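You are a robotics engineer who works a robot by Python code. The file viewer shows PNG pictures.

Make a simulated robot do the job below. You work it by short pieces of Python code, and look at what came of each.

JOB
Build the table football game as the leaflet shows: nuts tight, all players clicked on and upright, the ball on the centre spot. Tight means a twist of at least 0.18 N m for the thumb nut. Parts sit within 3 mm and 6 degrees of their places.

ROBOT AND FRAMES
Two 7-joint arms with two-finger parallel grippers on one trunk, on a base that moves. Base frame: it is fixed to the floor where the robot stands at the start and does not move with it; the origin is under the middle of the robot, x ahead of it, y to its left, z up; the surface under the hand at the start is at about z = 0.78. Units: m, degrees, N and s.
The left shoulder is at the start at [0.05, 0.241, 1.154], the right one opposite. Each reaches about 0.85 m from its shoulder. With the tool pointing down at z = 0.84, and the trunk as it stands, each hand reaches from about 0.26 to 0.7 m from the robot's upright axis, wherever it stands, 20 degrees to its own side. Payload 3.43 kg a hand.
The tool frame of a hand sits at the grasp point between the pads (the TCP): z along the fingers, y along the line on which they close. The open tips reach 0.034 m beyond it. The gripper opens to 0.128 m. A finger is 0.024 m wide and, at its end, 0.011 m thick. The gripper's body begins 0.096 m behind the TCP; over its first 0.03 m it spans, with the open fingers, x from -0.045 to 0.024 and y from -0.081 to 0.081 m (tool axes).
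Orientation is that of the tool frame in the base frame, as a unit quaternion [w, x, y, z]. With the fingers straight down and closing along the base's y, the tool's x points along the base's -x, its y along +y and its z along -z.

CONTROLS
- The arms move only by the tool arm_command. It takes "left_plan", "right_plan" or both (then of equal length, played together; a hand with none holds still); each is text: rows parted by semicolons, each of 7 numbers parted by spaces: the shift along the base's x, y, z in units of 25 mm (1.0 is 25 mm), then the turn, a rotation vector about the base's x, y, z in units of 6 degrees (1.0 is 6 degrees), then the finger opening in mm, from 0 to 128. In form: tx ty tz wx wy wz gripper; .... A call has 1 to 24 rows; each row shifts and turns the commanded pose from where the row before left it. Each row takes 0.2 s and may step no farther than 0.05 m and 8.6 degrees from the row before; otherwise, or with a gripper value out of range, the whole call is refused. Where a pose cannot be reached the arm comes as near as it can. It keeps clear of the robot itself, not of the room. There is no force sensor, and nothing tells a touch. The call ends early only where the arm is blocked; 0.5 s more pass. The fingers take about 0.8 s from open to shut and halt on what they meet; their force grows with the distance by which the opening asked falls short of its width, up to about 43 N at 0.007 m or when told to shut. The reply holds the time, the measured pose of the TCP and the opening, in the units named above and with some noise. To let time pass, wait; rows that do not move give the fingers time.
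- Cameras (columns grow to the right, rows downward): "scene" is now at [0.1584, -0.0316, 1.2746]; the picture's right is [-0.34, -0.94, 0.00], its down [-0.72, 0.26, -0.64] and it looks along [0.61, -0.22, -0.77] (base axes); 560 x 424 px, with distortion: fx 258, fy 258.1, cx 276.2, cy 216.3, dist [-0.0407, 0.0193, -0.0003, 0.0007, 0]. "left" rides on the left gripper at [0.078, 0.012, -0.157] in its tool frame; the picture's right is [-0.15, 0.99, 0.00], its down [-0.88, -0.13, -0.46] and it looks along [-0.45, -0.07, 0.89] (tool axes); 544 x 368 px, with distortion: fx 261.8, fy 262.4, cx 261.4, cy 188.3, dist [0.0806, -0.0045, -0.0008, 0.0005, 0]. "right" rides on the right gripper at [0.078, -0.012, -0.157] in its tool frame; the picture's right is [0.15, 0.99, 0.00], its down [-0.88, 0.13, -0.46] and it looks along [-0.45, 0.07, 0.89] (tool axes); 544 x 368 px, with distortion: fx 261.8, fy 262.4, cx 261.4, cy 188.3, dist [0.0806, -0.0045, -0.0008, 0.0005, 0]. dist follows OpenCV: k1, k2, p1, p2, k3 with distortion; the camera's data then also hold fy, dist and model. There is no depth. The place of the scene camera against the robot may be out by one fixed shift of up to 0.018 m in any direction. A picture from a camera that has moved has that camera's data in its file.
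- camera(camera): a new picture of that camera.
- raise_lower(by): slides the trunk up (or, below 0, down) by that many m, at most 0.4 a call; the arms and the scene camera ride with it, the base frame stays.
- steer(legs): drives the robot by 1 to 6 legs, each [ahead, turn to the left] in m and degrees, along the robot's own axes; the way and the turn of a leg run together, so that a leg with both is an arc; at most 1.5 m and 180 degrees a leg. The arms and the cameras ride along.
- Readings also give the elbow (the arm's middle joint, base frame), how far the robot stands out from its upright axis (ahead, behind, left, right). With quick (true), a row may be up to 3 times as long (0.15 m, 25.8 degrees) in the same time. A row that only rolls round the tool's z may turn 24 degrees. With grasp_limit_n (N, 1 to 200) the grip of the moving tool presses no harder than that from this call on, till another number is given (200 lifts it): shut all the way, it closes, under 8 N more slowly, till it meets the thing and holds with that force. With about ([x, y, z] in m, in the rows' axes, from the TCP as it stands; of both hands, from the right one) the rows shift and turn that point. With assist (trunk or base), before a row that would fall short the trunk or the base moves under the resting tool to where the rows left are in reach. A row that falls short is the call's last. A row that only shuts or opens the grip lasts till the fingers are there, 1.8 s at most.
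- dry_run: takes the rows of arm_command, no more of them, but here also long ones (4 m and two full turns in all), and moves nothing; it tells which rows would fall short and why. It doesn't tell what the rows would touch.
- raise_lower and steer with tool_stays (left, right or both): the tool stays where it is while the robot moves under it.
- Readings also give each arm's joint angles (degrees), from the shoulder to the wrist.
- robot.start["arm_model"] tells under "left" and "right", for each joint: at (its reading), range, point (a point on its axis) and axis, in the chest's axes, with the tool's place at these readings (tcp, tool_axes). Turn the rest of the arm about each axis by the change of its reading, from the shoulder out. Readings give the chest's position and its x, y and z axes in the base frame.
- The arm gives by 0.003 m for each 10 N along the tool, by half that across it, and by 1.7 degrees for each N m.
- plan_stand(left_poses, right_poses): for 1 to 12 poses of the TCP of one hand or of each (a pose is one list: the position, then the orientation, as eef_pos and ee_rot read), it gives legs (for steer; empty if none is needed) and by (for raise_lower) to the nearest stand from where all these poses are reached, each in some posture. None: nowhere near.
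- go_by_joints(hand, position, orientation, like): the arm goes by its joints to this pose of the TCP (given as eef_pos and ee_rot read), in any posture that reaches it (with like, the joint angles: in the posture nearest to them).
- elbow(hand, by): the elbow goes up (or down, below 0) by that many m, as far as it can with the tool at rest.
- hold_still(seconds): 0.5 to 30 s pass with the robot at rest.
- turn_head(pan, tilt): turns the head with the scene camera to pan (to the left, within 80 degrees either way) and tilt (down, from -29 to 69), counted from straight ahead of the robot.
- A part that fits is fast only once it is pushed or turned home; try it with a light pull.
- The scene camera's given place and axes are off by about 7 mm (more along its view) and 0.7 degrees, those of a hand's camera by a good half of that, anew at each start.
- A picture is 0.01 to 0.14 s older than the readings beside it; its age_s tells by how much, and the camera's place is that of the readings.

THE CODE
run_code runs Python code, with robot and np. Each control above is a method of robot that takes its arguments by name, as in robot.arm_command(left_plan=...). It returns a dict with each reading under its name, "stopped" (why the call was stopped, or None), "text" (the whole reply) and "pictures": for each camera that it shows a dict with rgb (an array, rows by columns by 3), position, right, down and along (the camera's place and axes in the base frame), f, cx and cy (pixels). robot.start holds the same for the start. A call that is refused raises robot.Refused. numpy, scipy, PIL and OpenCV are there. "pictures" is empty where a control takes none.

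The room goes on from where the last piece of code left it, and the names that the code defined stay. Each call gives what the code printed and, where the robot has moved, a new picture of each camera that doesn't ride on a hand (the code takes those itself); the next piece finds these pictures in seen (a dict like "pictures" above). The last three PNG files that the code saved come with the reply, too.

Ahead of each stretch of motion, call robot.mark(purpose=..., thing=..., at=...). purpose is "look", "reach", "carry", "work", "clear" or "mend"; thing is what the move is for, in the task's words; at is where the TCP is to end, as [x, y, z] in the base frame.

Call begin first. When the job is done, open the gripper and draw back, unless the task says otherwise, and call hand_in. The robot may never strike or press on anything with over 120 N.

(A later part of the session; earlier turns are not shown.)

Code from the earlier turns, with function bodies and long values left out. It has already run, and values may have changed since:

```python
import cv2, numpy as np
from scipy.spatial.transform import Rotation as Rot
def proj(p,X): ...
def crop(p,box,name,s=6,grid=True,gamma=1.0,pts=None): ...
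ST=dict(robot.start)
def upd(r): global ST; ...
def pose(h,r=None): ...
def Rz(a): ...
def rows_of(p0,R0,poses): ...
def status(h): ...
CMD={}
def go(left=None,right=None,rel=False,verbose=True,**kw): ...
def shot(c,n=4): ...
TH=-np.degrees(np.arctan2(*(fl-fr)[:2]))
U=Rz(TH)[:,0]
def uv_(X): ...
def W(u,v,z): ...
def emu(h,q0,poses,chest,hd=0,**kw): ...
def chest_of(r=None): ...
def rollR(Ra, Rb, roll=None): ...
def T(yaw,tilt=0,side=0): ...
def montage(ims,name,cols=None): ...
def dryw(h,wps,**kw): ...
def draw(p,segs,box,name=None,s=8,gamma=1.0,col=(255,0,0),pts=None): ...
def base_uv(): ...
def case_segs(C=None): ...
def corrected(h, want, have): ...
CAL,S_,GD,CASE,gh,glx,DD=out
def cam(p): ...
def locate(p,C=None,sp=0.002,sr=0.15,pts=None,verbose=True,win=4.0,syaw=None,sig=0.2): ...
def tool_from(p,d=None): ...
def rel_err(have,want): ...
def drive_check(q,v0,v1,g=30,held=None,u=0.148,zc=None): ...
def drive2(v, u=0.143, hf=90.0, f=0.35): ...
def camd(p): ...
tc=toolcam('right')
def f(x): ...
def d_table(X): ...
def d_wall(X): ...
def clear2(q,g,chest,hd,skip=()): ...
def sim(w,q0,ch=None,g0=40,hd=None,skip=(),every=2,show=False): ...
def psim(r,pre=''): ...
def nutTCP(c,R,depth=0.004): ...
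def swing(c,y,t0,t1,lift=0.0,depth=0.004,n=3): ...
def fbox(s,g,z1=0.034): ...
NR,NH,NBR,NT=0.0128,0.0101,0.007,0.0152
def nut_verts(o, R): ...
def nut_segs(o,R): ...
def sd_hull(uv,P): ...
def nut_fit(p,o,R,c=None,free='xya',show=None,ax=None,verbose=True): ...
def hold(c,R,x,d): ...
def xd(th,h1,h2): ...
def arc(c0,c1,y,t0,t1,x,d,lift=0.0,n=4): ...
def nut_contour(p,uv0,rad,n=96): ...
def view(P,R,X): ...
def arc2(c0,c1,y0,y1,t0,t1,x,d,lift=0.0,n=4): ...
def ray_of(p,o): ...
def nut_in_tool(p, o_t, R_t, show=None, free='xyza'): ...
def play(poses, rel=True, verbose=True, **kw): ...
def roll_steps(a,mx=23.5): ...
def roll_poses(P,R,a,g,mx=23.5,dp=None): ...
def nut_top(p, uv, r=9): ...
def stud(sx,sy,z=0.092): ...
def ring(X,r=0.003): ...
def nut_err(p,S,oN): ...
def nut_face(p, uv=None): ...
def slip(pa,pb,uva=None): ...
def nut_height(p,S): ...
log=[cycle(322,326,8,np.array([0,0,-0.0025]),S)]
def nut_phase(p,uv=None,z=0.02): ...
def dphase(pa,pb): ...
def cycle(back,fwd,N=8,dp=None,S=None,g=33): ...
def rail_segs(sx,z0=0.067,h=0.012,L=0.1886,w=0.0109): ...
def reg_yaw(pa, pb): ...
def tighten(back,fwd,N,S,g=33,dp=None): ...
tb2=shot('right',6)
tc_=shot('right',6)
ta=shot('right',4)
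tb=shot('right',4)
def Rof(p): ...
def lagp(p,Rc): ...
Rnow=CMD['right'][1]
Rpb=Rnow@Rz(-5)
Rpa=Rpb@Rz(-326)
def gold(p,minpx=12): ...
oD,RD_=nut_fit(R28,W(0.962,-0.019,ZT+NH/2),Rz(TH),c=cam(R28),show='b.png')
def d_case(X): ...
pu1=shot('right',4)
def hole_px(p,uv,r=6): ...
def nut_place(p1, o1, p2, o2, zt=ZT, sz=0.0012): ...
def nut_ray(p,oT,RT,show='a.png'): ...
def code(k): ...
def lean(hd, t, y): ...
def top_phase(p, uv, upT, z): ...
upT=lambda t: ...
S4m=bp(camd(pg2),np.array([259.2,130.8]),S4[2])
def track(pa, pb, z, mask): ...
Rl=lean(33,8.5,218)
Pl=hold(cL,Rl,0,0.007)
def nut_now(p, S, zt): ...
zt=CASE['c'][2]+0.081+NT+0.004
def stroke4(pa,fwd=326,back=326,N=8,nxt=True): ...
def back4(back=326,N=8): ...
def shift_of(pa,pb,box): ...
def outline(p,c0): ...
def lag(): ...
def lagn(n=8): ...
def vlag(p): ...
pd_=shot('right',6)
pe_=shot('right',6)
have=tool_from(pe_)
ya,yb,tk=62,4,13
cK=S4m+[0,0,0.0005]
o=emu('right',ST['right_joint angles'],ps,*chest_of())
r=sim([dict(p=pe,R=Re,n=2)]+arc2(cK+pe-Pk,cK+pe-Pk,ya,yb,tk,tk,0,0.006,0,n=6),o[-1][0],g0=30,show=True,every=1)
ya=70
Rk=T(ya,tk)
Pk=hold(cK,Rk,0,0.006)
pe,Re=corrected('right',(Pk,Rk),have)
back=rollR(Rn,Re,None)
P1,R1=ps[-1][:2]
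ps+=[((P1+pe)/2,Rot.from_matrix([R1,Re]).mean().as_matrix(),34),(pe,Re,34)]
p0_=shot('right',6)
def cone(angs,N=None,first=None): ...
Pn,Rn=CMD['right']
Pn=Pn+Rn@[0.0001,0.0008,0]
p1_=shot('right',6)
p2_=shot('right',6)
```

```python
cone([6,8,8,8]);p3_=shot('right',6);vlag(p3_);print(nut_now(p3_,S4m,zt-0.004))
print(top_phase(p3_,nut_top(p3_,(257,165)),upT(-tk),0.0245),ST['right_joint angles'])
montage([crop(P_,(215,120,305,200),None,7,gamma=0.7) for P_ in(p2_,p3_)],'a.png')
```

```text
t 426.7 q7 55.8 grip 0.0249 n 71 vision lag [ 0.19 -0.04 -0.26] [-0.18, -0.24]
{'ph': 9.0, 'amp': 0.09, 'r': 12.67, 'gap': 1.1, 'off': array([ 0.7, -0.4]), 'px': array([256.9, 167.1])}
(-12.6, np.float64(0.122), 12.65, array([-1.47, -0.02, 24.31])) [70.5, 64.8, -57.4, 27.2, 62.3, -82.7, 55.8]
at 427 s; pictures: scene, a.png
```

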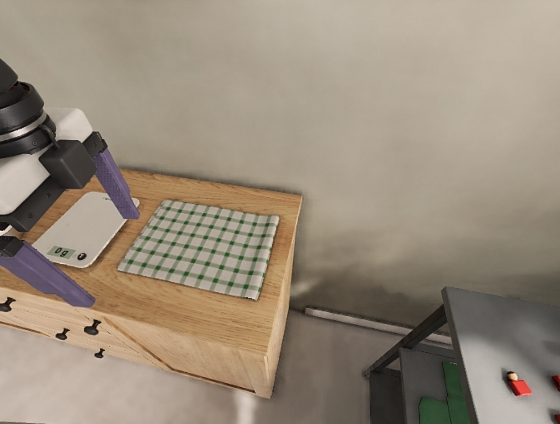

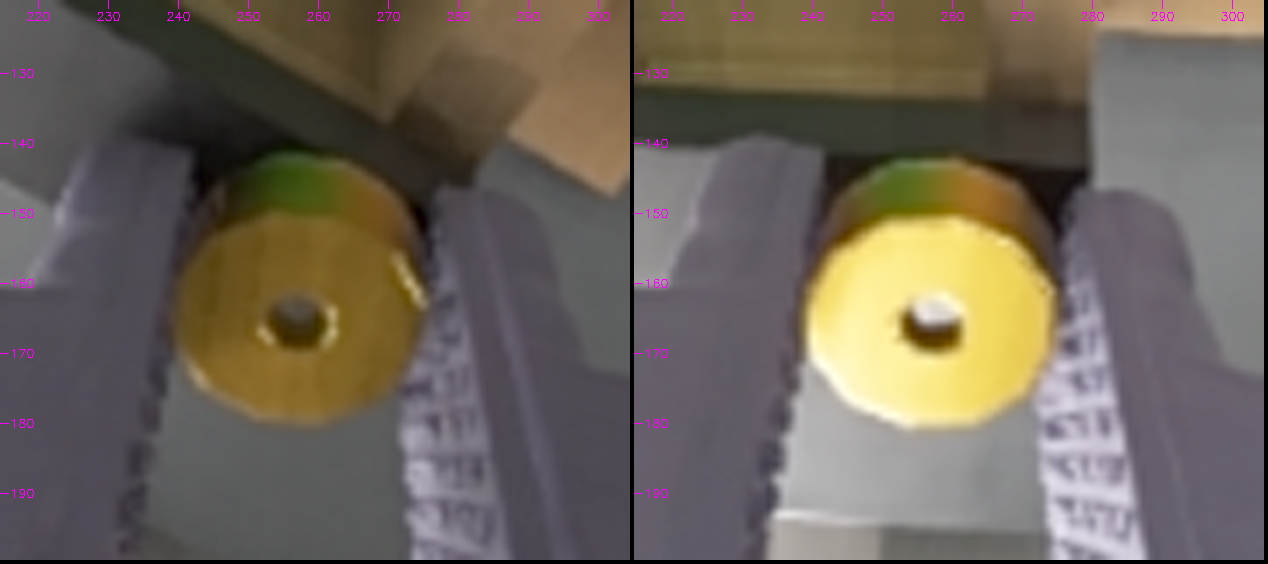

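```python
def vl(p,Rc):
    p=dict(p);locate(p,win=5,sr=0.3,syaw=2,verbose=False);return len(p['ob']),np.degrees(Rot.from_matrix(Rc.T@tool_from(p)[1]).as_rotvec()).round(2),lagp(p,Rc)
for l in log: print('start',vl(l[0],Rpa),'end',vl(l[1],Rpb),nut_phase(l[0])[0],nut_phase(l[1])[0])
print('18N',vl(tb2,Rnow@Rz(-20)),'open',vl(tc_,Rnow@Rz(-20)),'closed',vl(ta,Rnow@Rz(-20)),'28N',vl(tb,Rnow),sep='\n')
print([nut_phase(P_)[0] for P_ in(tb2,tc_,ta,tb)],reg_yaw(tb2,tc_))
S1=stud(-1,1)
for P_ in(log[0][0],log[1][0],log[2][0],log[3][0],log[3][1],tb2,tb,pu1): 
    P2=dict(P_);locate(P2,win=5,verbose=False)
    if P_ is not pu1: print(len(P2['ob']),nut_now(P2,S1,zt-0.004))
```

```text
start (85, array([-0.08, -0.32, -0.06]), [-0.04, 0.06]) end (28, array([-0.02, -0.34, -0.06]), [0.27, 0.17]) 16.2 15.5
start (94, array([-0.38, -0.21,  0.04]), [-0.04, 0.02]) end (28, array([-0.3, -0.4, -0.1]), [-0.14, -0.03]) 9.4 11.6
start (90, array([-0.11, -0.17, -0.15]), [-0.25, -0.15]) end (29, array([-0.1 , -0.49,  0.24]), [0.27, 0.25]) 6.3 5.9
start (89, array([-0.16, -0.16, -0.31]), [-0.4, -0.35]) end (27, array([-0.01, -0.23,  0.13]), [0.02, 0.07]) 2.4 19.3
18N
(21, array([-0.19, -0.09, -0.48]), [-0.46, -0.33])
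open
(19, array([-0.14, -0.09, -0.38]), [-0.3, -0.32])
closed
(21, array([-0.17, -0.09, -0.33]), [-0.3, -0.33])
28N
(37, array([-0.35, -0.07, -0.57]), [-0.67, -0.6])
[12.2, 12.7, 12.8, 12.9] (0.098, array([ 0.41, -0.22]), 96)
86 {'ph': 5.8, 'amp': 0.1, 'r': 13.08, 'gap': 3.8, 'off': array([-0.1, -1.7]), 'px': array([256.9, 169.5])}
94 {'ph': 0.6, 'amp': 0.1, 'r': 13.0, 'gap': 3.0, 'off': array([ 0. , -1.3]), 'px': array([257.4, 165.7])}
90 {'ph': 27.0, 'amp': 0.12, 'r': 12.93, 'gap': 2.3, 'off': array([ 0.1, -1. ]), 'px': array([257.3, 165.5])}
89 {'ph': 21.6, 'amp': 0.12, 'r': 12.85, 'gap': 1.7, 'off': array([ 0.2, -0.8]), 'px': array([257.3, 165.4])}
27 {'ph': 6.8, 'amp': 0.13, 'r': 12.81, 'gap': 0.4, 'off': array([ 0.3, -0.1]), 'px': array([257. , 167.2])}
20 {'ph': 12.8, 'amp': 0.08, 'r': 12.72, 'gap': -1.0, 'off': array([0.3, 0.7]), 'px': array([257.2, 165.6])}
37 {'ph': 3.3, 'amp': 0.12, 'r': 12.8, 'gap': 0.4, 'off': array([ 0.3, -0.1]), 'px': array([257.3, 166.4])}
at 427 s; pictures: none, as the robot has not moved
```

```python
def cone_back(a,N):
    Pn,Rn=CMD['right'];cA=Pn+Rn@[0,0,0.028];n=int(np.ceil(a/8.3));ps=[(Pn,Rn,34)]+[(cA+Rz(t)@(Pn-cA),Rz(t)@Rn,34) for t in np.linspace(0,a,n+1)[1:]]
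    ps.append((ps[-1][0],ps[-1][1],0));return play(ps,verbose=False,grasp_limit_n=N)
cone_back(74,24);p4_=shot('right',6);vlag(p4_);print(nut_now(p4_,S4m,zt-0.004))
cone([5,8,8,8,8,8]);p5_=shot('right',6);vlag(p5_);print(nut_now(p5_,S4m,zt-0.004))
print(top_phase(p4_,nut_top(p4_,(257,165)),upT(-tk),0.0245),top_phase(p5_,nut_top(p5_,(257,165)),upT(-tk),0.0245))
montage([crop(P_,(215,120,305,200),None,6,gamma=0.7) for P_ in(p1_,p2_,p4_,p5_)],'a.png',2)
```

```text
t 430.7 q7 -23.1 grip 0.0243 n 83 vision lag [ 0.43  0.01 -0.16] [-0.05, -0.04]
{'ph': 8.8, 'amp': 0.07, 'r': 12.53, 'gap': 0.4, 'off': array([-0.2,  0.3]), 'px': array([256.6, 166.1])}
t 432.3 q7 31.1 grip 0.0249 n 50 vision lag [ 0.13 -0.23 -0.43] [-0.33, -0.38]
{'ph': 9.9, 'amp': 0.15, 'r': 12.74, 'gap': 0.0, 'off': array([ 0.2, -0.3]), 'px': array([256.6, 165.6])}
(-0.8, np.float64(0.048), 12.55, array([-1.21, -0.2 , 24.44])) (-12.3, np.float64(0.171), 12.78, array([-1.07,  0.16, 24.49]))
at 432 s; pictures: scene, a.png
```

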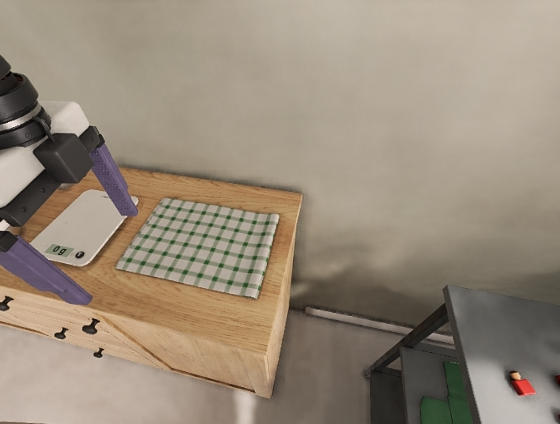

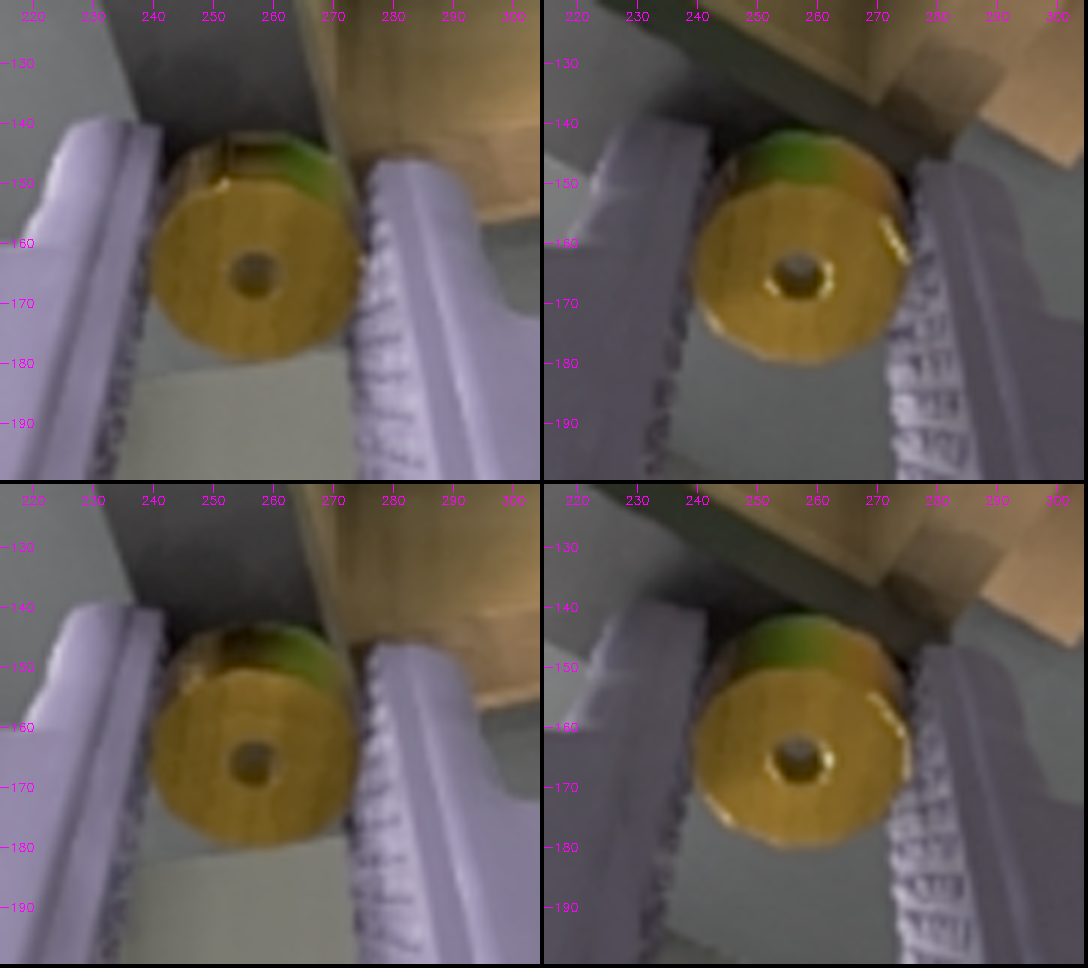

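```python
cone([5,8,7],30);p6_=shot('right',6);vlag(p6_);print(nut_now(p6_,S4m,zt-0.004))
print(top_phase(p6_,nut_top(p6_,(257,165)),upT(-tk),0.0245))
def rectify(p,S,z,r=0.018,n=360):
    c=camd(p);g=np.linspace(-r,r,n);X=np.r_[S[:2],z]+(g[None,:,None]*CASE['R'][:,0]-g[:,None,None]*CASE['R'][:,1]).reshape(-1,3);q=proj(c,X).astype(np.float32)
    im=cv2.remap(p['rgb'],q[:,0].reshape(n,n),q[:,1].reshape(n,n),cv2.INTER_CUBIC);return (255*(im/255.)**0.7).astype(np.uint8)
montage([rectify(P_,S4m,zt-0.004) for P_ in(p1_,p2_,p3_,p4_,p5_,p6_)],'a.png',3)
```

```text
t 433.5 q7 50.1 grip 0.0245 n 67 vision lag [-0.05 -0.3  -0.21] [-0.18, -0.09]
{'ph': 10.7, 'amp': 0.08, 'r': 12.51, 'gap': 0.4, 'off': array([ 0.3, -0.2]), 'px': array([257. , 166.2])}
(-2.1, np.float64(0.09), 12.62, array([-1.24,  0.15, 24.43]))
at 434 s; pictures: scene, a.png
```

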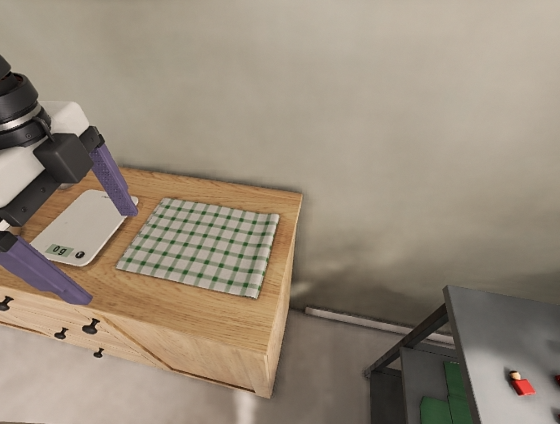

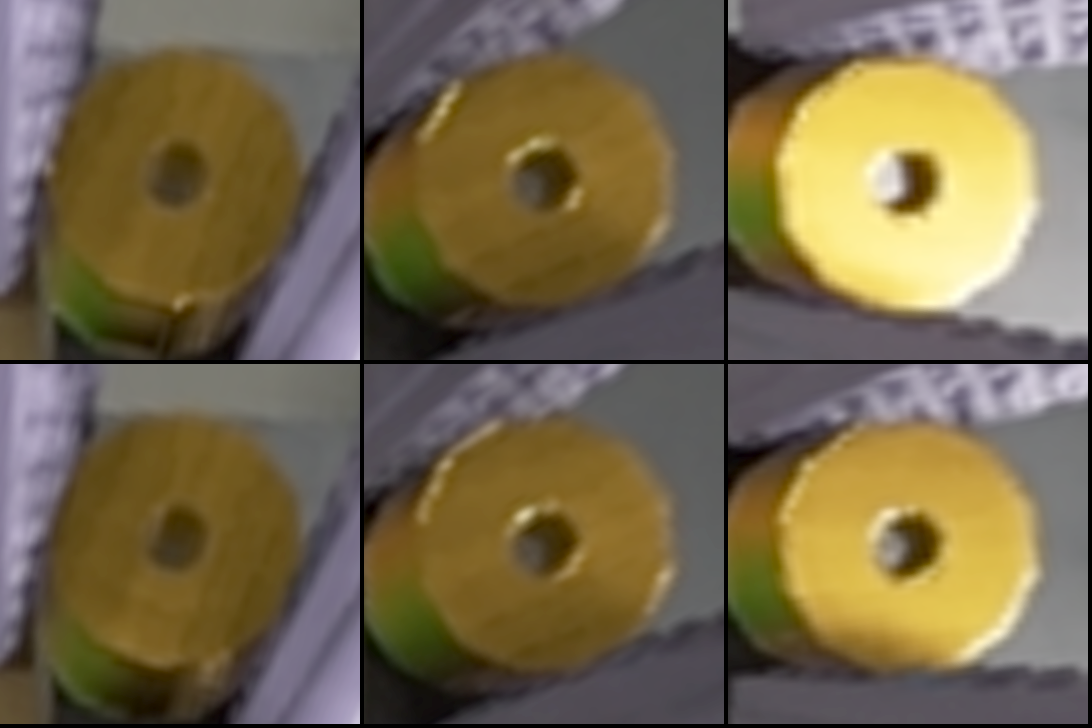

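```python
cone([0,4,5],200);p7_=shot('right',6);vlag(p7_);print(nut_now(p7_,S4m,zt-0.004),(CASE['R'].T@p7_['d'][:3]*1e3).round(2),np.degrees(p7_['d'][3:]).round(2))
robot.mark(purpose='clear',thing='thumb nut',at=[float(v) for v in CMD['right'][0]+[0,0,0.04]])
Pn,Rn=CMD['right'];play([(Pn,Rn,36)],verbose=False);p8_=shot('right',6);vlag(p8_);print('spring',reg_yaw(p7_,p8_),nut_now(p8_,S4m,zt-0.004))
montage([rectify(P_,S4m,zt-0.004) for P_ in(p6_,p7_,p8_)],'a.png',3)
```

```text
t 434.4 q7 56.5 grip 0.0243 n 72 vision lag [-0.25 -0.23 -0.93] [-0.93, -0.9]
{'ph': 19.3, 'amp': 0.09, 'r': 12.45, 'gap': 0.8, 'off': array([ 0.6, -0.3]), 'px': array([257. , 166.5])} [ 0.51 -1.98  0.51] [ 0.02 -0.18  0.05]
t 435.3 q7 56.9 grip 0.0363 n 68 vision lag [-0.11 -0.3  -0.2 ] [-0.12, -0.13]
spring (0.755, array([0.29, 1.8 ]), 76) {'ph': 18.9, 'amp': 0.1, 'r': 12.95, 'gap': 0.8, 'off': array([ 0.5, -0.3]), 'px': array([254.9, 166.8])}
at 435 s; pictures: scene, a.png
```

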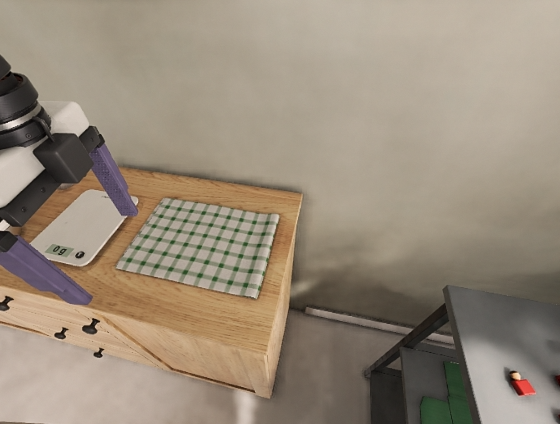

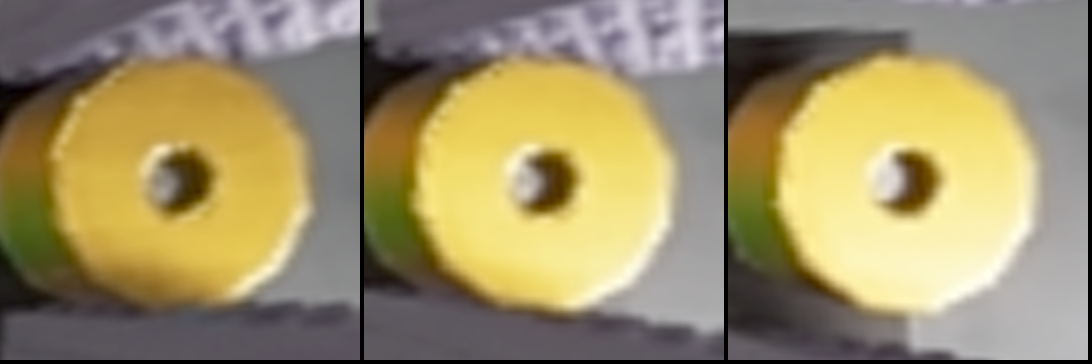

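```python
Pn,Rn=CMD['right'];S1=stud(-1,1)
R1=T(0,0);P1=S1+[0,0,0.081+0.0045+0.034-0.092]
robot.mark(purpose='reach',thing='thumb nut',at=[float(v) for v in P1])
off=Pn-tool_from(p8_)[0];off[2]=min(off[2],0)
w=[dict(p=Pn-Rn[:,2]*0.035),dict(p=P1+[0,0,0.045]+0.05*U,R=R1,g=38),dict(p=P1+off+[0,0,0.016],v=0.03)]
r=sim(w,ST['right_joint angles'],g0=36,show=True,every=1)
go(right=w,rel=True)
q1=shot('right',5);locate(q1,win=5);zN=CASE['c'][2]+0.081+NT
print(nut_now(q1,S1,zN));rel_err(tool_from(q1),(P1,R1))
draw(camd(q1),case_segs()+ring(np.r_[S1[:2],zN],0.0125),(0,0,544,368),'r.png',2)
```

```text
rows 8 err 0.0000 q [ 60.  84. -61.  85.  87. -89.  90.] lim [97. 63. 85. 32. 77. 20. 82.] dq 11 {'fcase': 0.006, 'frods': 0.031}
right p [0.9178 0.3528 0.9174] grip 38.0 q [53.2, 84.2, -52.5, 85.9, 86.4, -90.8, 90.8] elbow [0.7854, 0.083, 1.1502] chest 1.170 | err mm [-2.0818 -1.2957  1.7352] deg 0.36 rows 8 t 437.5
locate: n 89 rms 0.10 d mm [ 2.89 -0.2   0.3 ] deg [ 0.02  0.07 -0.04] sd [0.51 0.4  0.32]
{'ph': 2.9, 'amp': 0.12, 'r': 12.71, 'gap': 0.9, 'off': array([ 0.3, -0. ]), 'px': array([259.8, 156.1])}
have-want (case axes) mm [ 1.32 -1.58 15.38] deg [-0.28 -0.1  -0.18]
at 438 s; pictures: scene, r.png
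```

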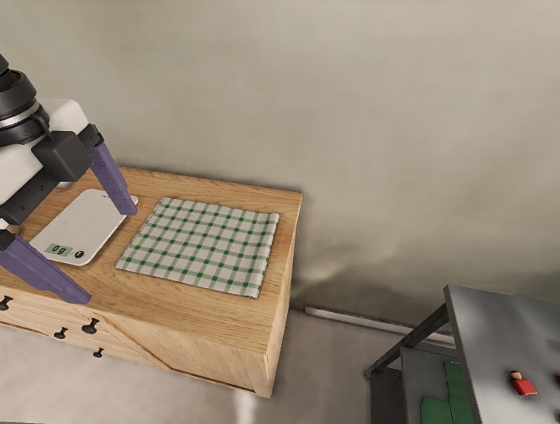

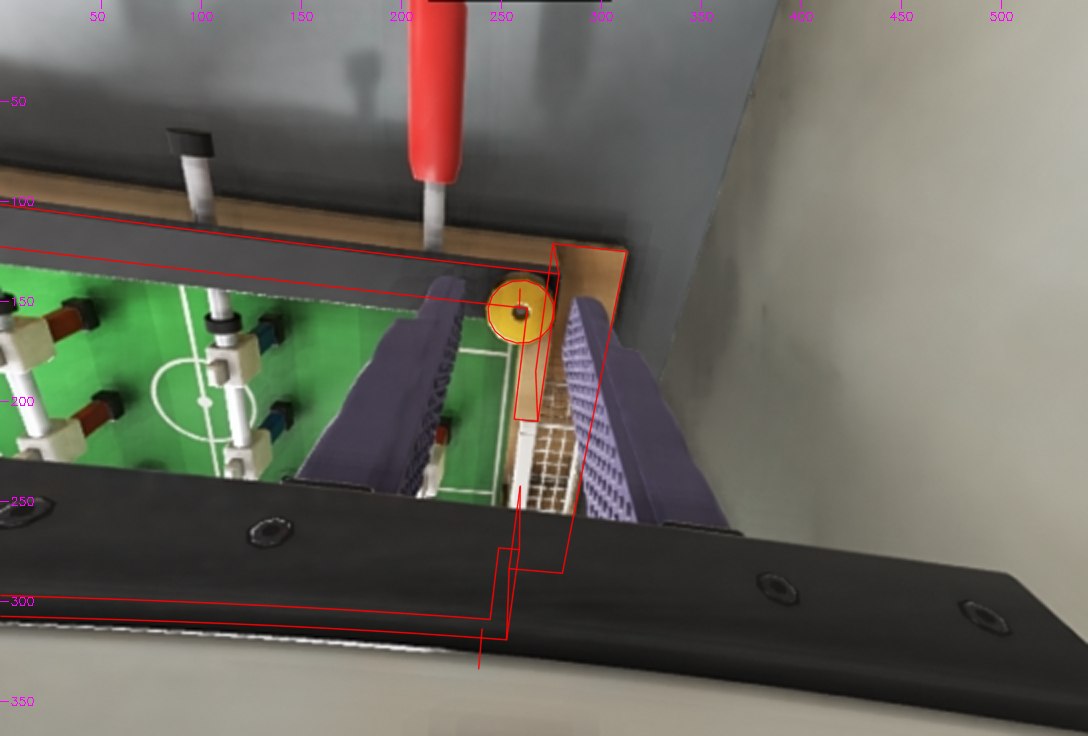

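```python
pe,Re=corrected('right',(P1+CASE['R']@[0.0004,-0.0003,0],R1),tool_from(q1))
go(right=[dict(p=pe,R=Re,g=33,n=2,blend=0),dict(g=0,n=1,gnow=True)],rel=True,grasp_limit_n=200)
q2=shot('right',5);vlag(q2);print(nut_now(q2,S1,zN))
robot.mark(purpose='work',thing='thumb nut',at=[float(v) for v in pe])
Pn,Rn=CMD['right'];play([(Pn,Rn@Rz(t),0) for t in(4,9,12)],verbose=False)
q3=shot('right',5);vlag(q3);print(nut_now(q3,S1,zN),np.degrees(q3['d'][3:]).round(2))
montage([rectify(P_,S1,zN) for P_ in(q1,q2,q3)],'a.png',3)
```

```text
right p [0.9178 0.3555 0.9019] grip 24.2 q [51.9, 83.7, -52.3, 85.5, 86.2, -89.7, 90.5] elbow [0.789, 0.0856, 1.1397] chest 1.163 | err mm [-1.6906 -0.1237  1.6131] deg 0.41 rows 3 t 439.0
t 439.0 q7 90.5 grip 0.0242 n 68 vision lag [ 0.46 -0.2   0.07] [-0.01, 0.14]
{'ph': 2.6, 'amp': 0.13, 'r': 12.52, 'gap': 1.0, 'off': array([ 0.4, -0. ]), 'px': array([257.1, 165.1])}
t 440.1 q7 102.2 grip 0.0242 n 42 vision lag [ 0.15 -0.44 -0.33] [-0.19, -0.2]
{'ph': 12.2, 'amp': 0.14, 'r': 12.52, 'gap': 0.2, 'off': array([ 0. , -0.2]), 'px': array([257.1, 165.4])} [-0.06 -0.33  0.14]
at 440 s; pictures: scene, a.png
```

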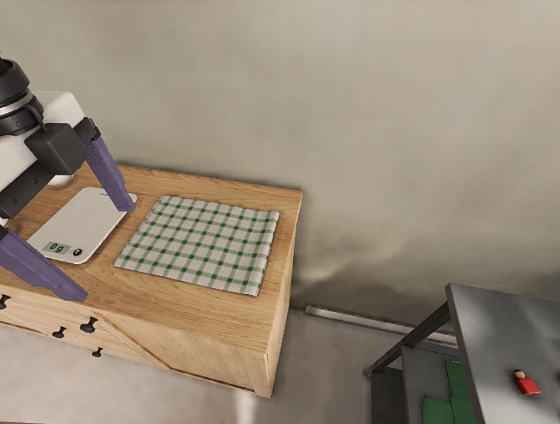

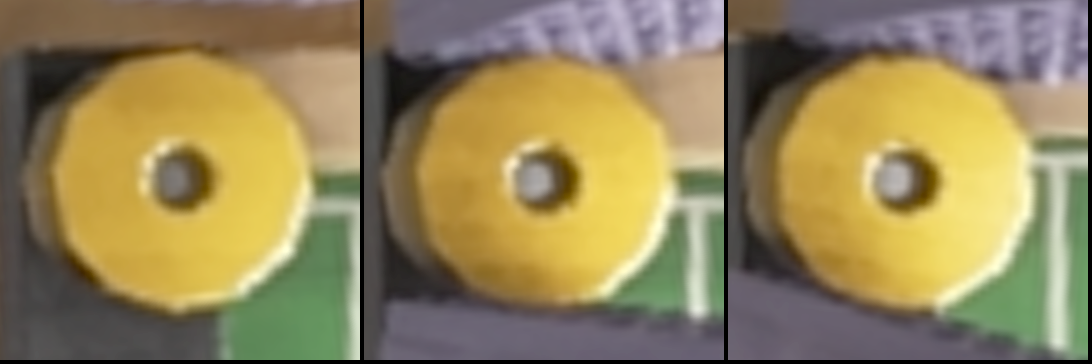

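```python
Pn,Rn=CMD['right'];play([(Pn,Rn@Rz(t),0) for t in(7,16,22,25)],verbose=False)
q4=shot('right',5);vlag(q4);print(nut_now(q4,S1,zN),np.degrees(q4['d'][3:]).round(2))
montage([rectify(P_,S1,zN) for P_ in(q2,q3,q4)],'a.png',3)
```

```text
t 441.2 q7 126.7 grip 0.0243 n 7 vision lag [ 0.31 -0.02 -0.75] [-0.52, -0.58]
{'ph': 21.7, 'amp': 0.12, 'r': 12.63, 'gap': 2.0, 'off': array([ 0.3, -1. ]), 'px': array([257.1, 165.6])} [-0.03 -0.08  0.17]
at 441 s; pictures: scene, a.png
```

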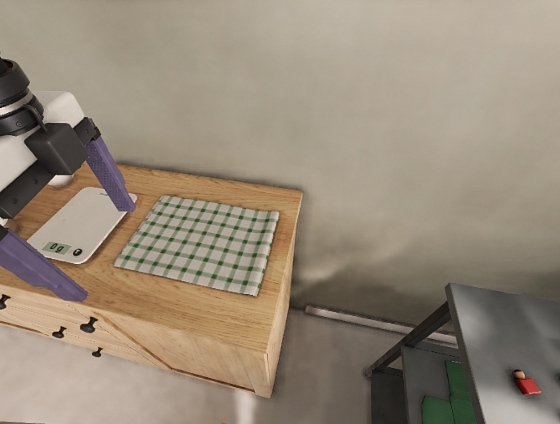

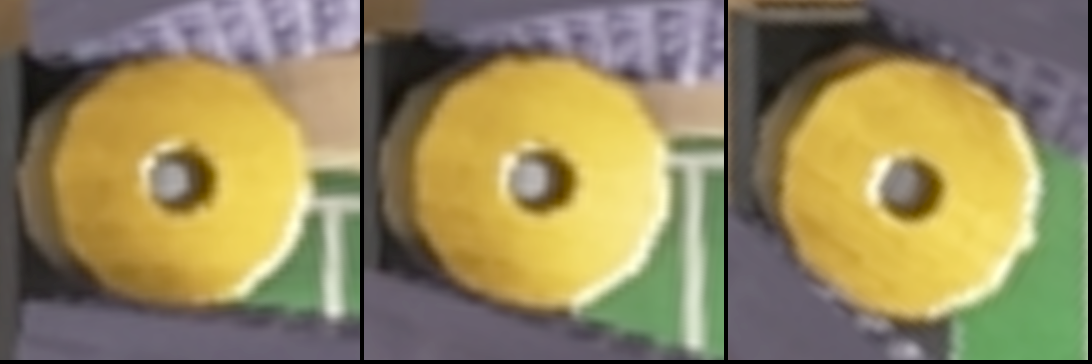

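```python
Pn,Rn=CMD['right']
robot.mark(purpose='clear',thing='thumb nut',at=[float(v) for v in Pn+[0,0,0.068]])
play([(Pn,Rn,38)],verbose=False);q5=shot('right',5);print('spring',reg_yaw(q4,q5),lagp(q5,Rn),nut_now(q5,S1,zN))
r=upd(robot.raise_lower(by=float(1.231-ST['chest position'][2])));CMD.pop('right',None);print(r['stopped'],status('right'))
u0,v0,_=base_uv();print(uv_(oD))
for vr,aD,th in((-0.03,-70,43),(-0.03,-60,43),(-0.06,-65,43),(-0.08,-55,43),(0.0,-75,43)):
    x,d=xd(th,.0043,.0118);Ra=T(aD,th);Pa=hold(oD,Ra,x,d);print(vr,aD)
    w=[dict(p=W(0.80,0.55,1.0),R=T(-45,5)),dict(p=W(0.90,-0.019+0.07+v0-vr,1.0),R=T(aD+10,12),g=46)]
    r=sim(w,ST['right_joint angles'],g0=38,show=True,every=1);drive_check(r['q'],v0,vr,g=46)
    Rh=T(aD,20);Ph=hold(oD+[0,0,0.06],Rh,0,0)-0.005*Rz(TH+aD)[:,0]
    r=sim([dict(p=Ph,R=Rh),dict(p=Pa+[0,0,0.015],R=Ra),dict(p=Pa)],r['q'],W(0.144,vr,1.23),show=True,every=1);print('   leaf %.3f'%r['c']['leaf'])
```

```text
spring (0.69, array([0.85, 1.01]), 54) [-0.01, 0.12] {'ph': 22.2, 'amp': 0.12, 'r': 12.84, 'gap': -2.6, 'off': array([-1.5, -0.4]), 'px': array([254.9, 166.3])}
None right p [0.9186 0.3564 0.9691] grip 37.9 q [50.7, 83.6, -50.9, 85.3, 86.3, -89.5, 127.3] elbow [0.788, 0.0857, 1.2063] chest 1.229
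[ 0.9622 -0.0191  0.7856]
-0.03 -70
 rows 10 err 0.0000 q [ 48. 122. -81.  79. 106. -72. 107.] lim [112.  25.  66.  54.  58.  27.  45.] dq 6 {'fcase': 0.058}
   drive {'leaf': 0.153, 'table': 0.308, 'case': 0.216, 'wall': 0.166, 'fleaf': 0.189, 'ftable': 0.184}
 rows 8 err 0.0000 q [  40.   82. -105.   42.   97.  -64.  126.] lim [106.  27.  42.  40.  55.  45.  46.] dq 7 {'leaf': 0.058, 'ftable': 0.001}
   leaf 0.058
-0.03 -60
 rows 10 err 0.0000 q [ 49. 124. -82.  81. 104. -70.  99.] lim [112.  23.  65.  54.  60.  27.  45.] dq 6 {'fcase': 0.058}
   drive {'leaf': 0.15, 'table': 0.308, 'case': 0.216, 'wall': 0.172, 'fleaf': 0.188, 'ftable': 0.184}
 rows 8 err 0.0000 q [  40.   89. -104.   56.   86.  -58.  131.] lim [106.  25.  43.  54.  60.  48.  41.] dq 9 {'ftable': 0.001}
   leaf 0.066
-0.06 -65
 rows 9 err 0.0000 q [ 47. 119. -77.  78. 104. -73. 106.] lim [111.  28.  70.  54.  60.  27.  45.] dq 7 {'fcase': 0.058}
   drive {'leaf': 0.151, 'table': 0.308, 'case': 0.216, 'wall': 0.169, 'fleaf': 0.189, 'ftable': 0.184}
 rows 8 err 0.0000 q [ 38.  82. -97.  46.  88. -66. 128.] lim [104.  30.  50.  44.  59.  44.  44.] dq 8 {'leaf': 0.053, 'ftable': 0.001}
   leaf 0.053
-0.08 -55
 rows 9 err 0.0000 q [ 47. 118. -75.  79. 102. -72.  99.] lim [112.  29.  72.  54.  62.  27.  45.] dq 6 {'fcase': 0.058}
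   drive {'leaf': 0.147, 'table': 0.308, 'case': 0.216, 'wall': 0.175, 'fleaf': 0.188, 'ftable': 0.184}
 rows 8 err 0.0000 q [ 37.  86. -94.  57.  78. -63. 130.] lim [103.  30.  53.  55.  63.  45.  42.] dq 9 {'leaf': 0.054, 'ftable': 0.001}
   leaf 0.054
0.0 -75
 rows 11 err 0.0000 q [ 49. 125. -84.  79. 107. -71. 109.] lim [112.  22.  63.  54.  57.  27.  45.] dq 6 {'fcase': 0.058}
   drive {'leaf': 0.156, 'table': 0.308, 'case': 0.216, 'wall': 0.164, 'fleaf': 0.188, 'ftable': 0.184}
 rows 8 err 0.0000 q [  41.   80. -116.   36.  110.  -63.  123.] lim [107.  25.  31.  34.  52.  46.  49.] dq 8 {'leaf': 0.056, 'ftable': 0.001}
   leaf 0.056
at 443 s; pictures: scene
```

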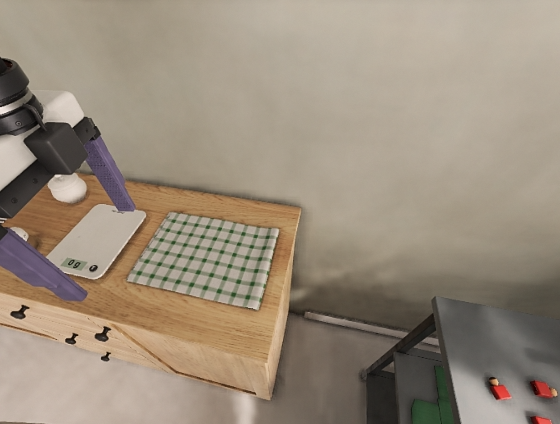

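```python
vr,aD,th=-0.03,-68,43
x,d=xd(th,.0043,.0118);Ra=T(aD,th);Pa=hold(oD,Ra,x,d)
robot.mark(purpose='reach',thing='thumb nut',at=[float(v) for v in Pa])
w=[dict(p=W(0.80,0.55,1.0),R=T(-45,5)),dict(p=W(0.90,-0.019+0.07+v0-vr,1.0),R=T(aD+10,12),g=46)]
go(right=w)
drive_check(ST['right_joint angles'],v0,vr,g=46)
drive2(vr,0.144,90.2)
Rh=T(aD,20);Ph=hold(oD+[0,0,0.06],Rh,0,0)-0.005*Rz(TH+aD)[:,0]
w=[dict(p=Ph,R=Rh,g=46)]
r=sim(w+[dict(p=Pa+[0,0,0.015],R=Ra),dict(p=Pa)],ST['right_joint angles'],show=True,every=1);dryw('right',w+[dict(p=Pa+[0,0,0.015],R=Ra),dict(p=Pa)])
pu2=shot('right',5);oD1,RD1=nut_fit(pu2,oD,RD_,c=cam(pu2),show='a.png');crop(pu2,(0,0,544,368),'r.png',2)
```

```text
right p [ 0.973  -0.0125  0.9993] grip 46.2 q [51.1, 122.2, -82.1, 79.3, 103.5, -72.1, 105.8] elbow [0.6932, -0.0511, 1.3294] chest 1.232 | err mm [-0.032  -0.8419 -0.7   ] deg 0.28 rows 10 t 446.3
   drive {'leaf': 0.152, 'table': 0.308, 'case': 0.216, 'wall': 0.167, 'fleaf': 0.189, 'ftable': 0.184}
drive [[-0.319, 0.124]] None [ 0.1426 -0.0325 90.1562] t 448.3
 rows 8 err 0.0000 q [  43.   83. -109.   43.   97.  -62.  126.] lim [109.  27.  38.  41.  57.  45.  46.] dq 7 {'leaf': 0.059, 'ftable': 0.001}
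dry: every row is in reach
nut [ 0.9626 -0.0194  0.7856] turn 8.6 flat heading 26.3 grow -0.08 rms 0.34 n 96
at 448 s; pictures: scene, a.png, r.png
```

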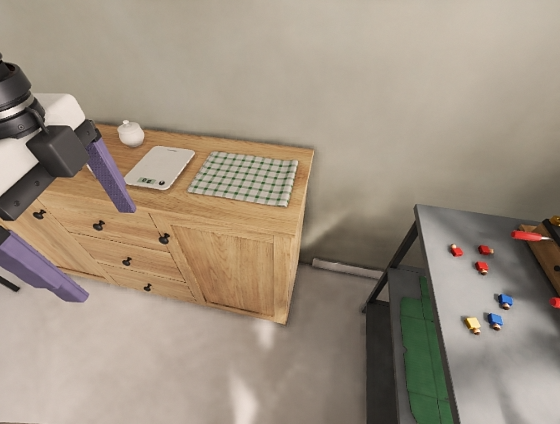

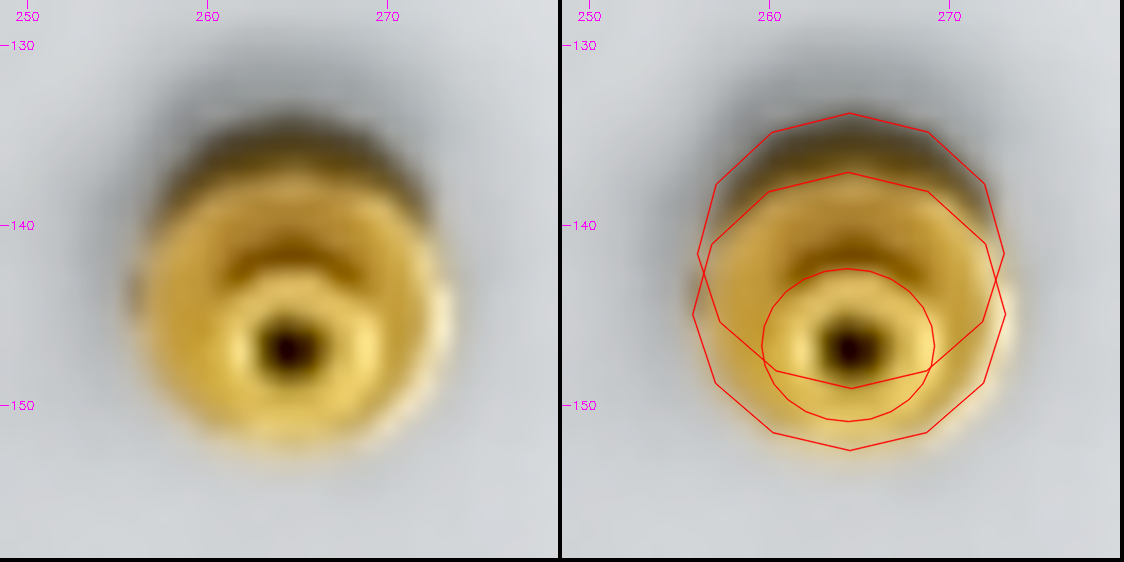

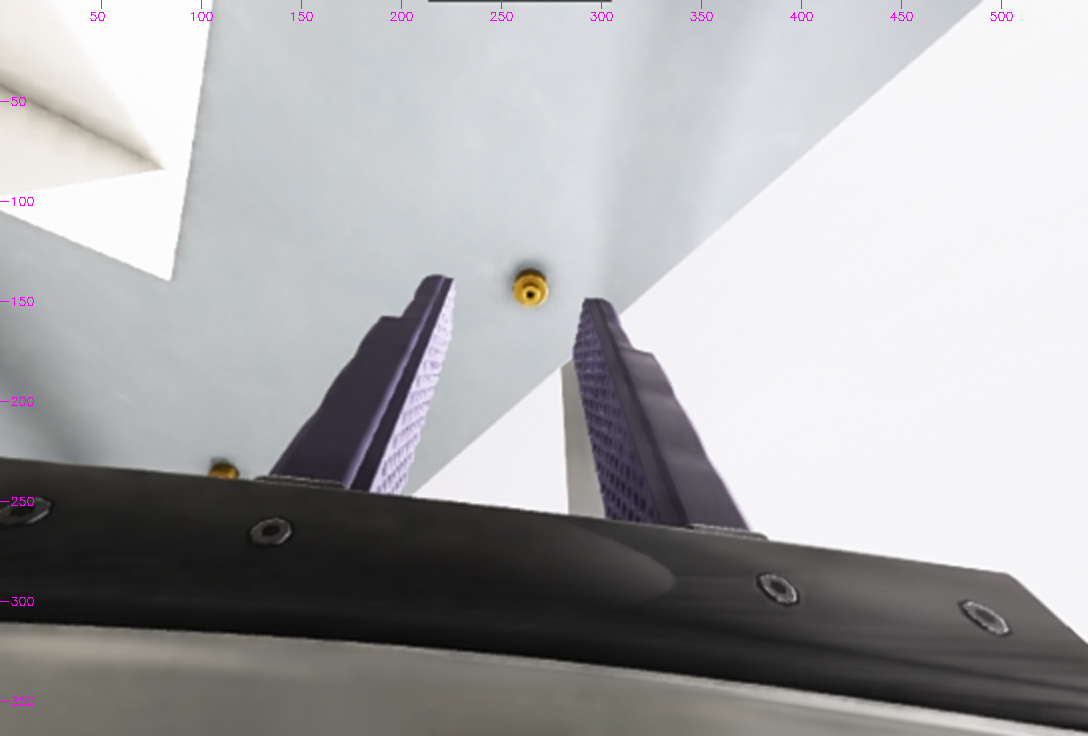

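```python
aD=-64;Ra=T(aD,th);Rh=T(aD,20);Ph=hold(oD1+[0,0,0.06],Rh,0,0)-0.005*Rz(TH+aD)[:,0]
Pa=hold(oD1,Ra,x,d);off=pose('right')[0]-tool_from(pu2)[0]
w=[dict(p=Ph,R=Rh,g=46),dict(p=Pa+off+[0,0,0.014],R=Ra,g=40)];r=sim(w+[dict(p=Pa)],ST['right_joint angles'],show=True,every=1)
if r['c']['leaf']>0.045 and r['err']<0.002:
    go(right=w)
    pn2=shot('right',5);o2,R2_=nut_fit(pn2,oD1,RD1,c=cam(pn2),show='b.png');o2z,_=nut_fit(pn2,oD1,RD1,c=cam(pn2),free='xyza')
    c0=nut_place(pu2,oD1,pn2,o2);print(uv_(tool_from(pn2)[0]-hold(c0,Ra,x,d))*1e3)
    print({k:round(float(v),3) for k,v in clear2(ST['right_joint angles'],40,*chest_of()).items()})
```

```text
rows 8 err 0.0000 q [  43.   85. -109.   50.   92.  -60.  128.] lim [109.  27.  38.  48.  59.  45.  44.] dq 8 {'ftable': 0.001}
right p [ 0.8788 -0.3745  0.827 ] grip 40.3 q [42.6, 88.1, -105.9, 52.3, 89.2, -61.6, 128.9] elbow [0.6508, -0.2399, 1.2065] chest 1.232 | err mm [0.7753 1.2192 0.3813] deg 0.34 rows 8 t 451.5
nut [ 0.9622 -0.0174  0.7855] turn -3.0 flat heading 23.3 grow -0.54 rms 0.55 n 94
nut [ 0.9649 -0.0225  0.782 ] turn -2.9 flat heading 23.4 grow 0.00 rms 0.55 n 94
holes [264.7 146.9] [259.  149.3] tri [ 0.9637 -0.0197  0.7847] used [ 0.9636 -0.0192  0.785 ]
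[-0.4087  0.0539 13.1999]
{'leaf': 0.072, 'fleaf': 0.207, 'table': 0.085, 'ftable': 0.014, 'case': 0.109, 'fcase': 0.229, 'wall': 0.137, 'rods': 0.197, 'frods': 0.301, 'loose': 0.237, 'floose': 0.337}
at 451 s; pictures: scene, b.png
```

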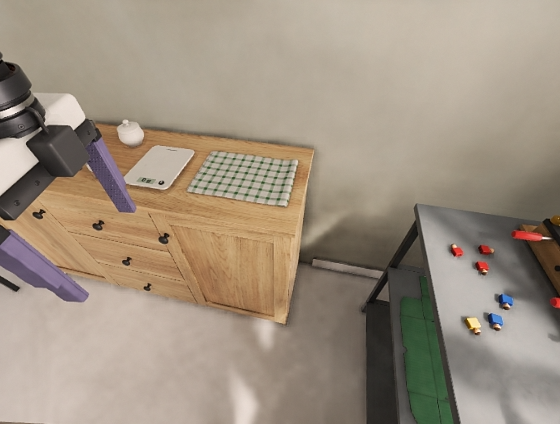

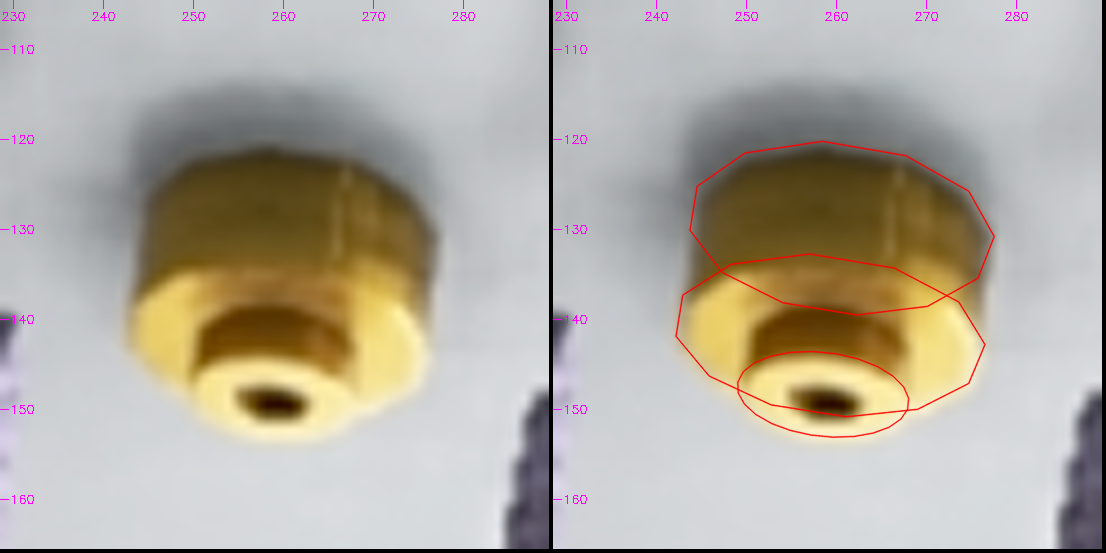

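```python
Pa=hold(c0,Ra,x,d);pe,Re=corrected('right',(Pa,Ra),tool_from(pn2));pe[2]-=0.0002
go(right=[dict(p=pe,R=Re,g=34,n=3)],rel=True)
pn3=shot('right',5);oT=np.array([x,0,0.034-d]);RT=Ra.T@Rz(TH+aD)
o3=nut_ray(pn3,oT,RT);print(uv_(tool_from(pn3)[0]-Pa)*1e3)
```

```text
right p [ 0.8781 -0.3748  0.8142] grip 34.3 q [40.7, 85.4, -106.8, 49.4, 91.5, -59.9, 128.0] elbow [0.6556, -0.2288, 1.1953] chest 1.232 | err mm [-0.2797  1.1287  0.9812] deg 0.27 rows 5 t 452.8
hole px [257.6 165. ] want [256.7 165.3] nut in tool [ 5.14  0.62 34.86] want [ 4.86  0.   34.78] up error -0.25
[-0.0081  0.1948  0.0453]
at 453 s; pictures: scene, a.png
```

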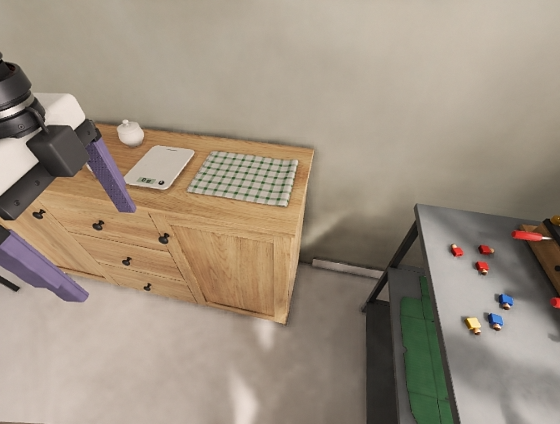

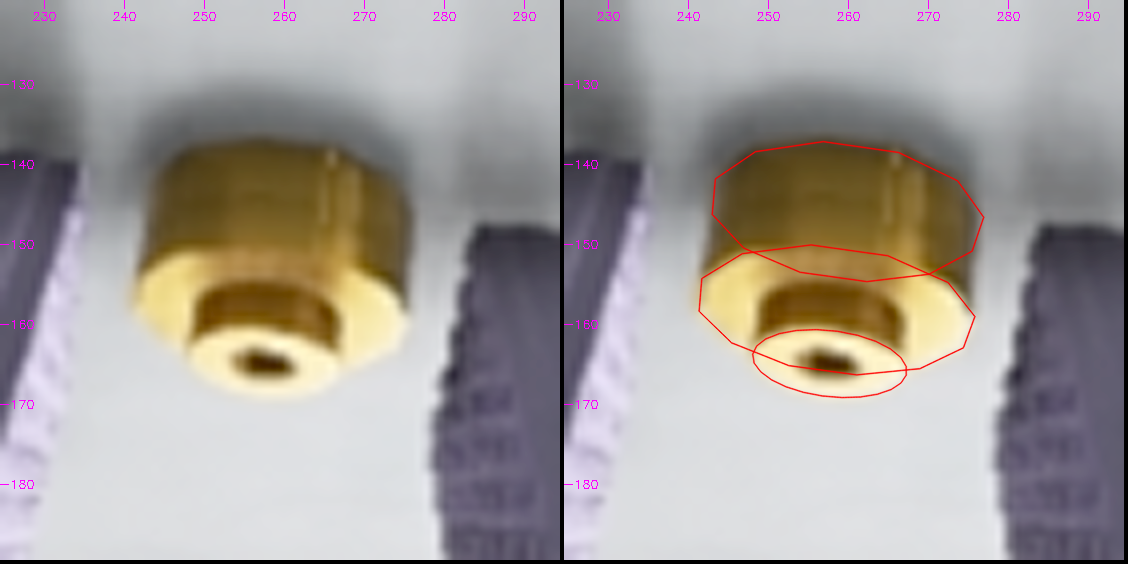

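```python
Pn,Rn=CMD['right'];fw=Rz(TH+aD)[:,0]
go(right=[dict(p=Pn+fw*0.0005+Rn[:,1]*0.0004,n=1,blend=0),dict(g=0,n=1,gnow=True)],rel=True,grasp_limit_n=20)
pn4=shot('right',5);o4=nut_ray(pn4,oT+[0.0002,0,-0.0004],RT)
xh,dh=o4[0],0.034-o4[2]
Pn,Rn=CMD['right'];u0,v0,_=base_uv()
wl=[dict(p=Pn+[0,0,0.03],v=0.02),dict(p=W(0.92,0.08,0.93),R=T(-40,25)),dict(p=W(0.86,0.20,1.02),R=T(-10,10)),dict(p=W(0.80,0.27,1.04),R=T(10,5))]
r=sim(wl,ST['right_joint angles'],g0=25,show=True,every=1);print(r['c']['leaf'],r['c']['fleaf']);drive_check(r['q'],v0,0.275,g=25)
```

```text
right p [ 0.8791 -0.3745  0.8137] grip 24.7 q [40.6, 85.2, -106.8, 49.0, 91.7, -59.9, 127.7] elbow [0.655, -0.2285, 1.1961] chest 1.232 | err mm [0.2951 1.9056 0.4828] deg 0.14 rows 2 t 454.2
hole px [256.9 164.8] want [256.8 165.3] nut in tool [ 5.37  0.06 34.5 ] want [ 5.06  0.   34.38] up error -0.30
 rows 13 err 0.0000 q [ 61. 103. -61.  87.  91. -90.  66.] lim [108.  34.  41.  49.  73.  25.  44.] dq 8 {'ftable': 0.01}
0.06923329775278 0.15503450261436916
   drive {'leaf': 0.144, 'table': 0.353, 'case': 0.261, 'wall': 0.295, 'fleaf': 0.161, 'ftable': 0.225}
at 454 s; pictures: scene, a.png
```

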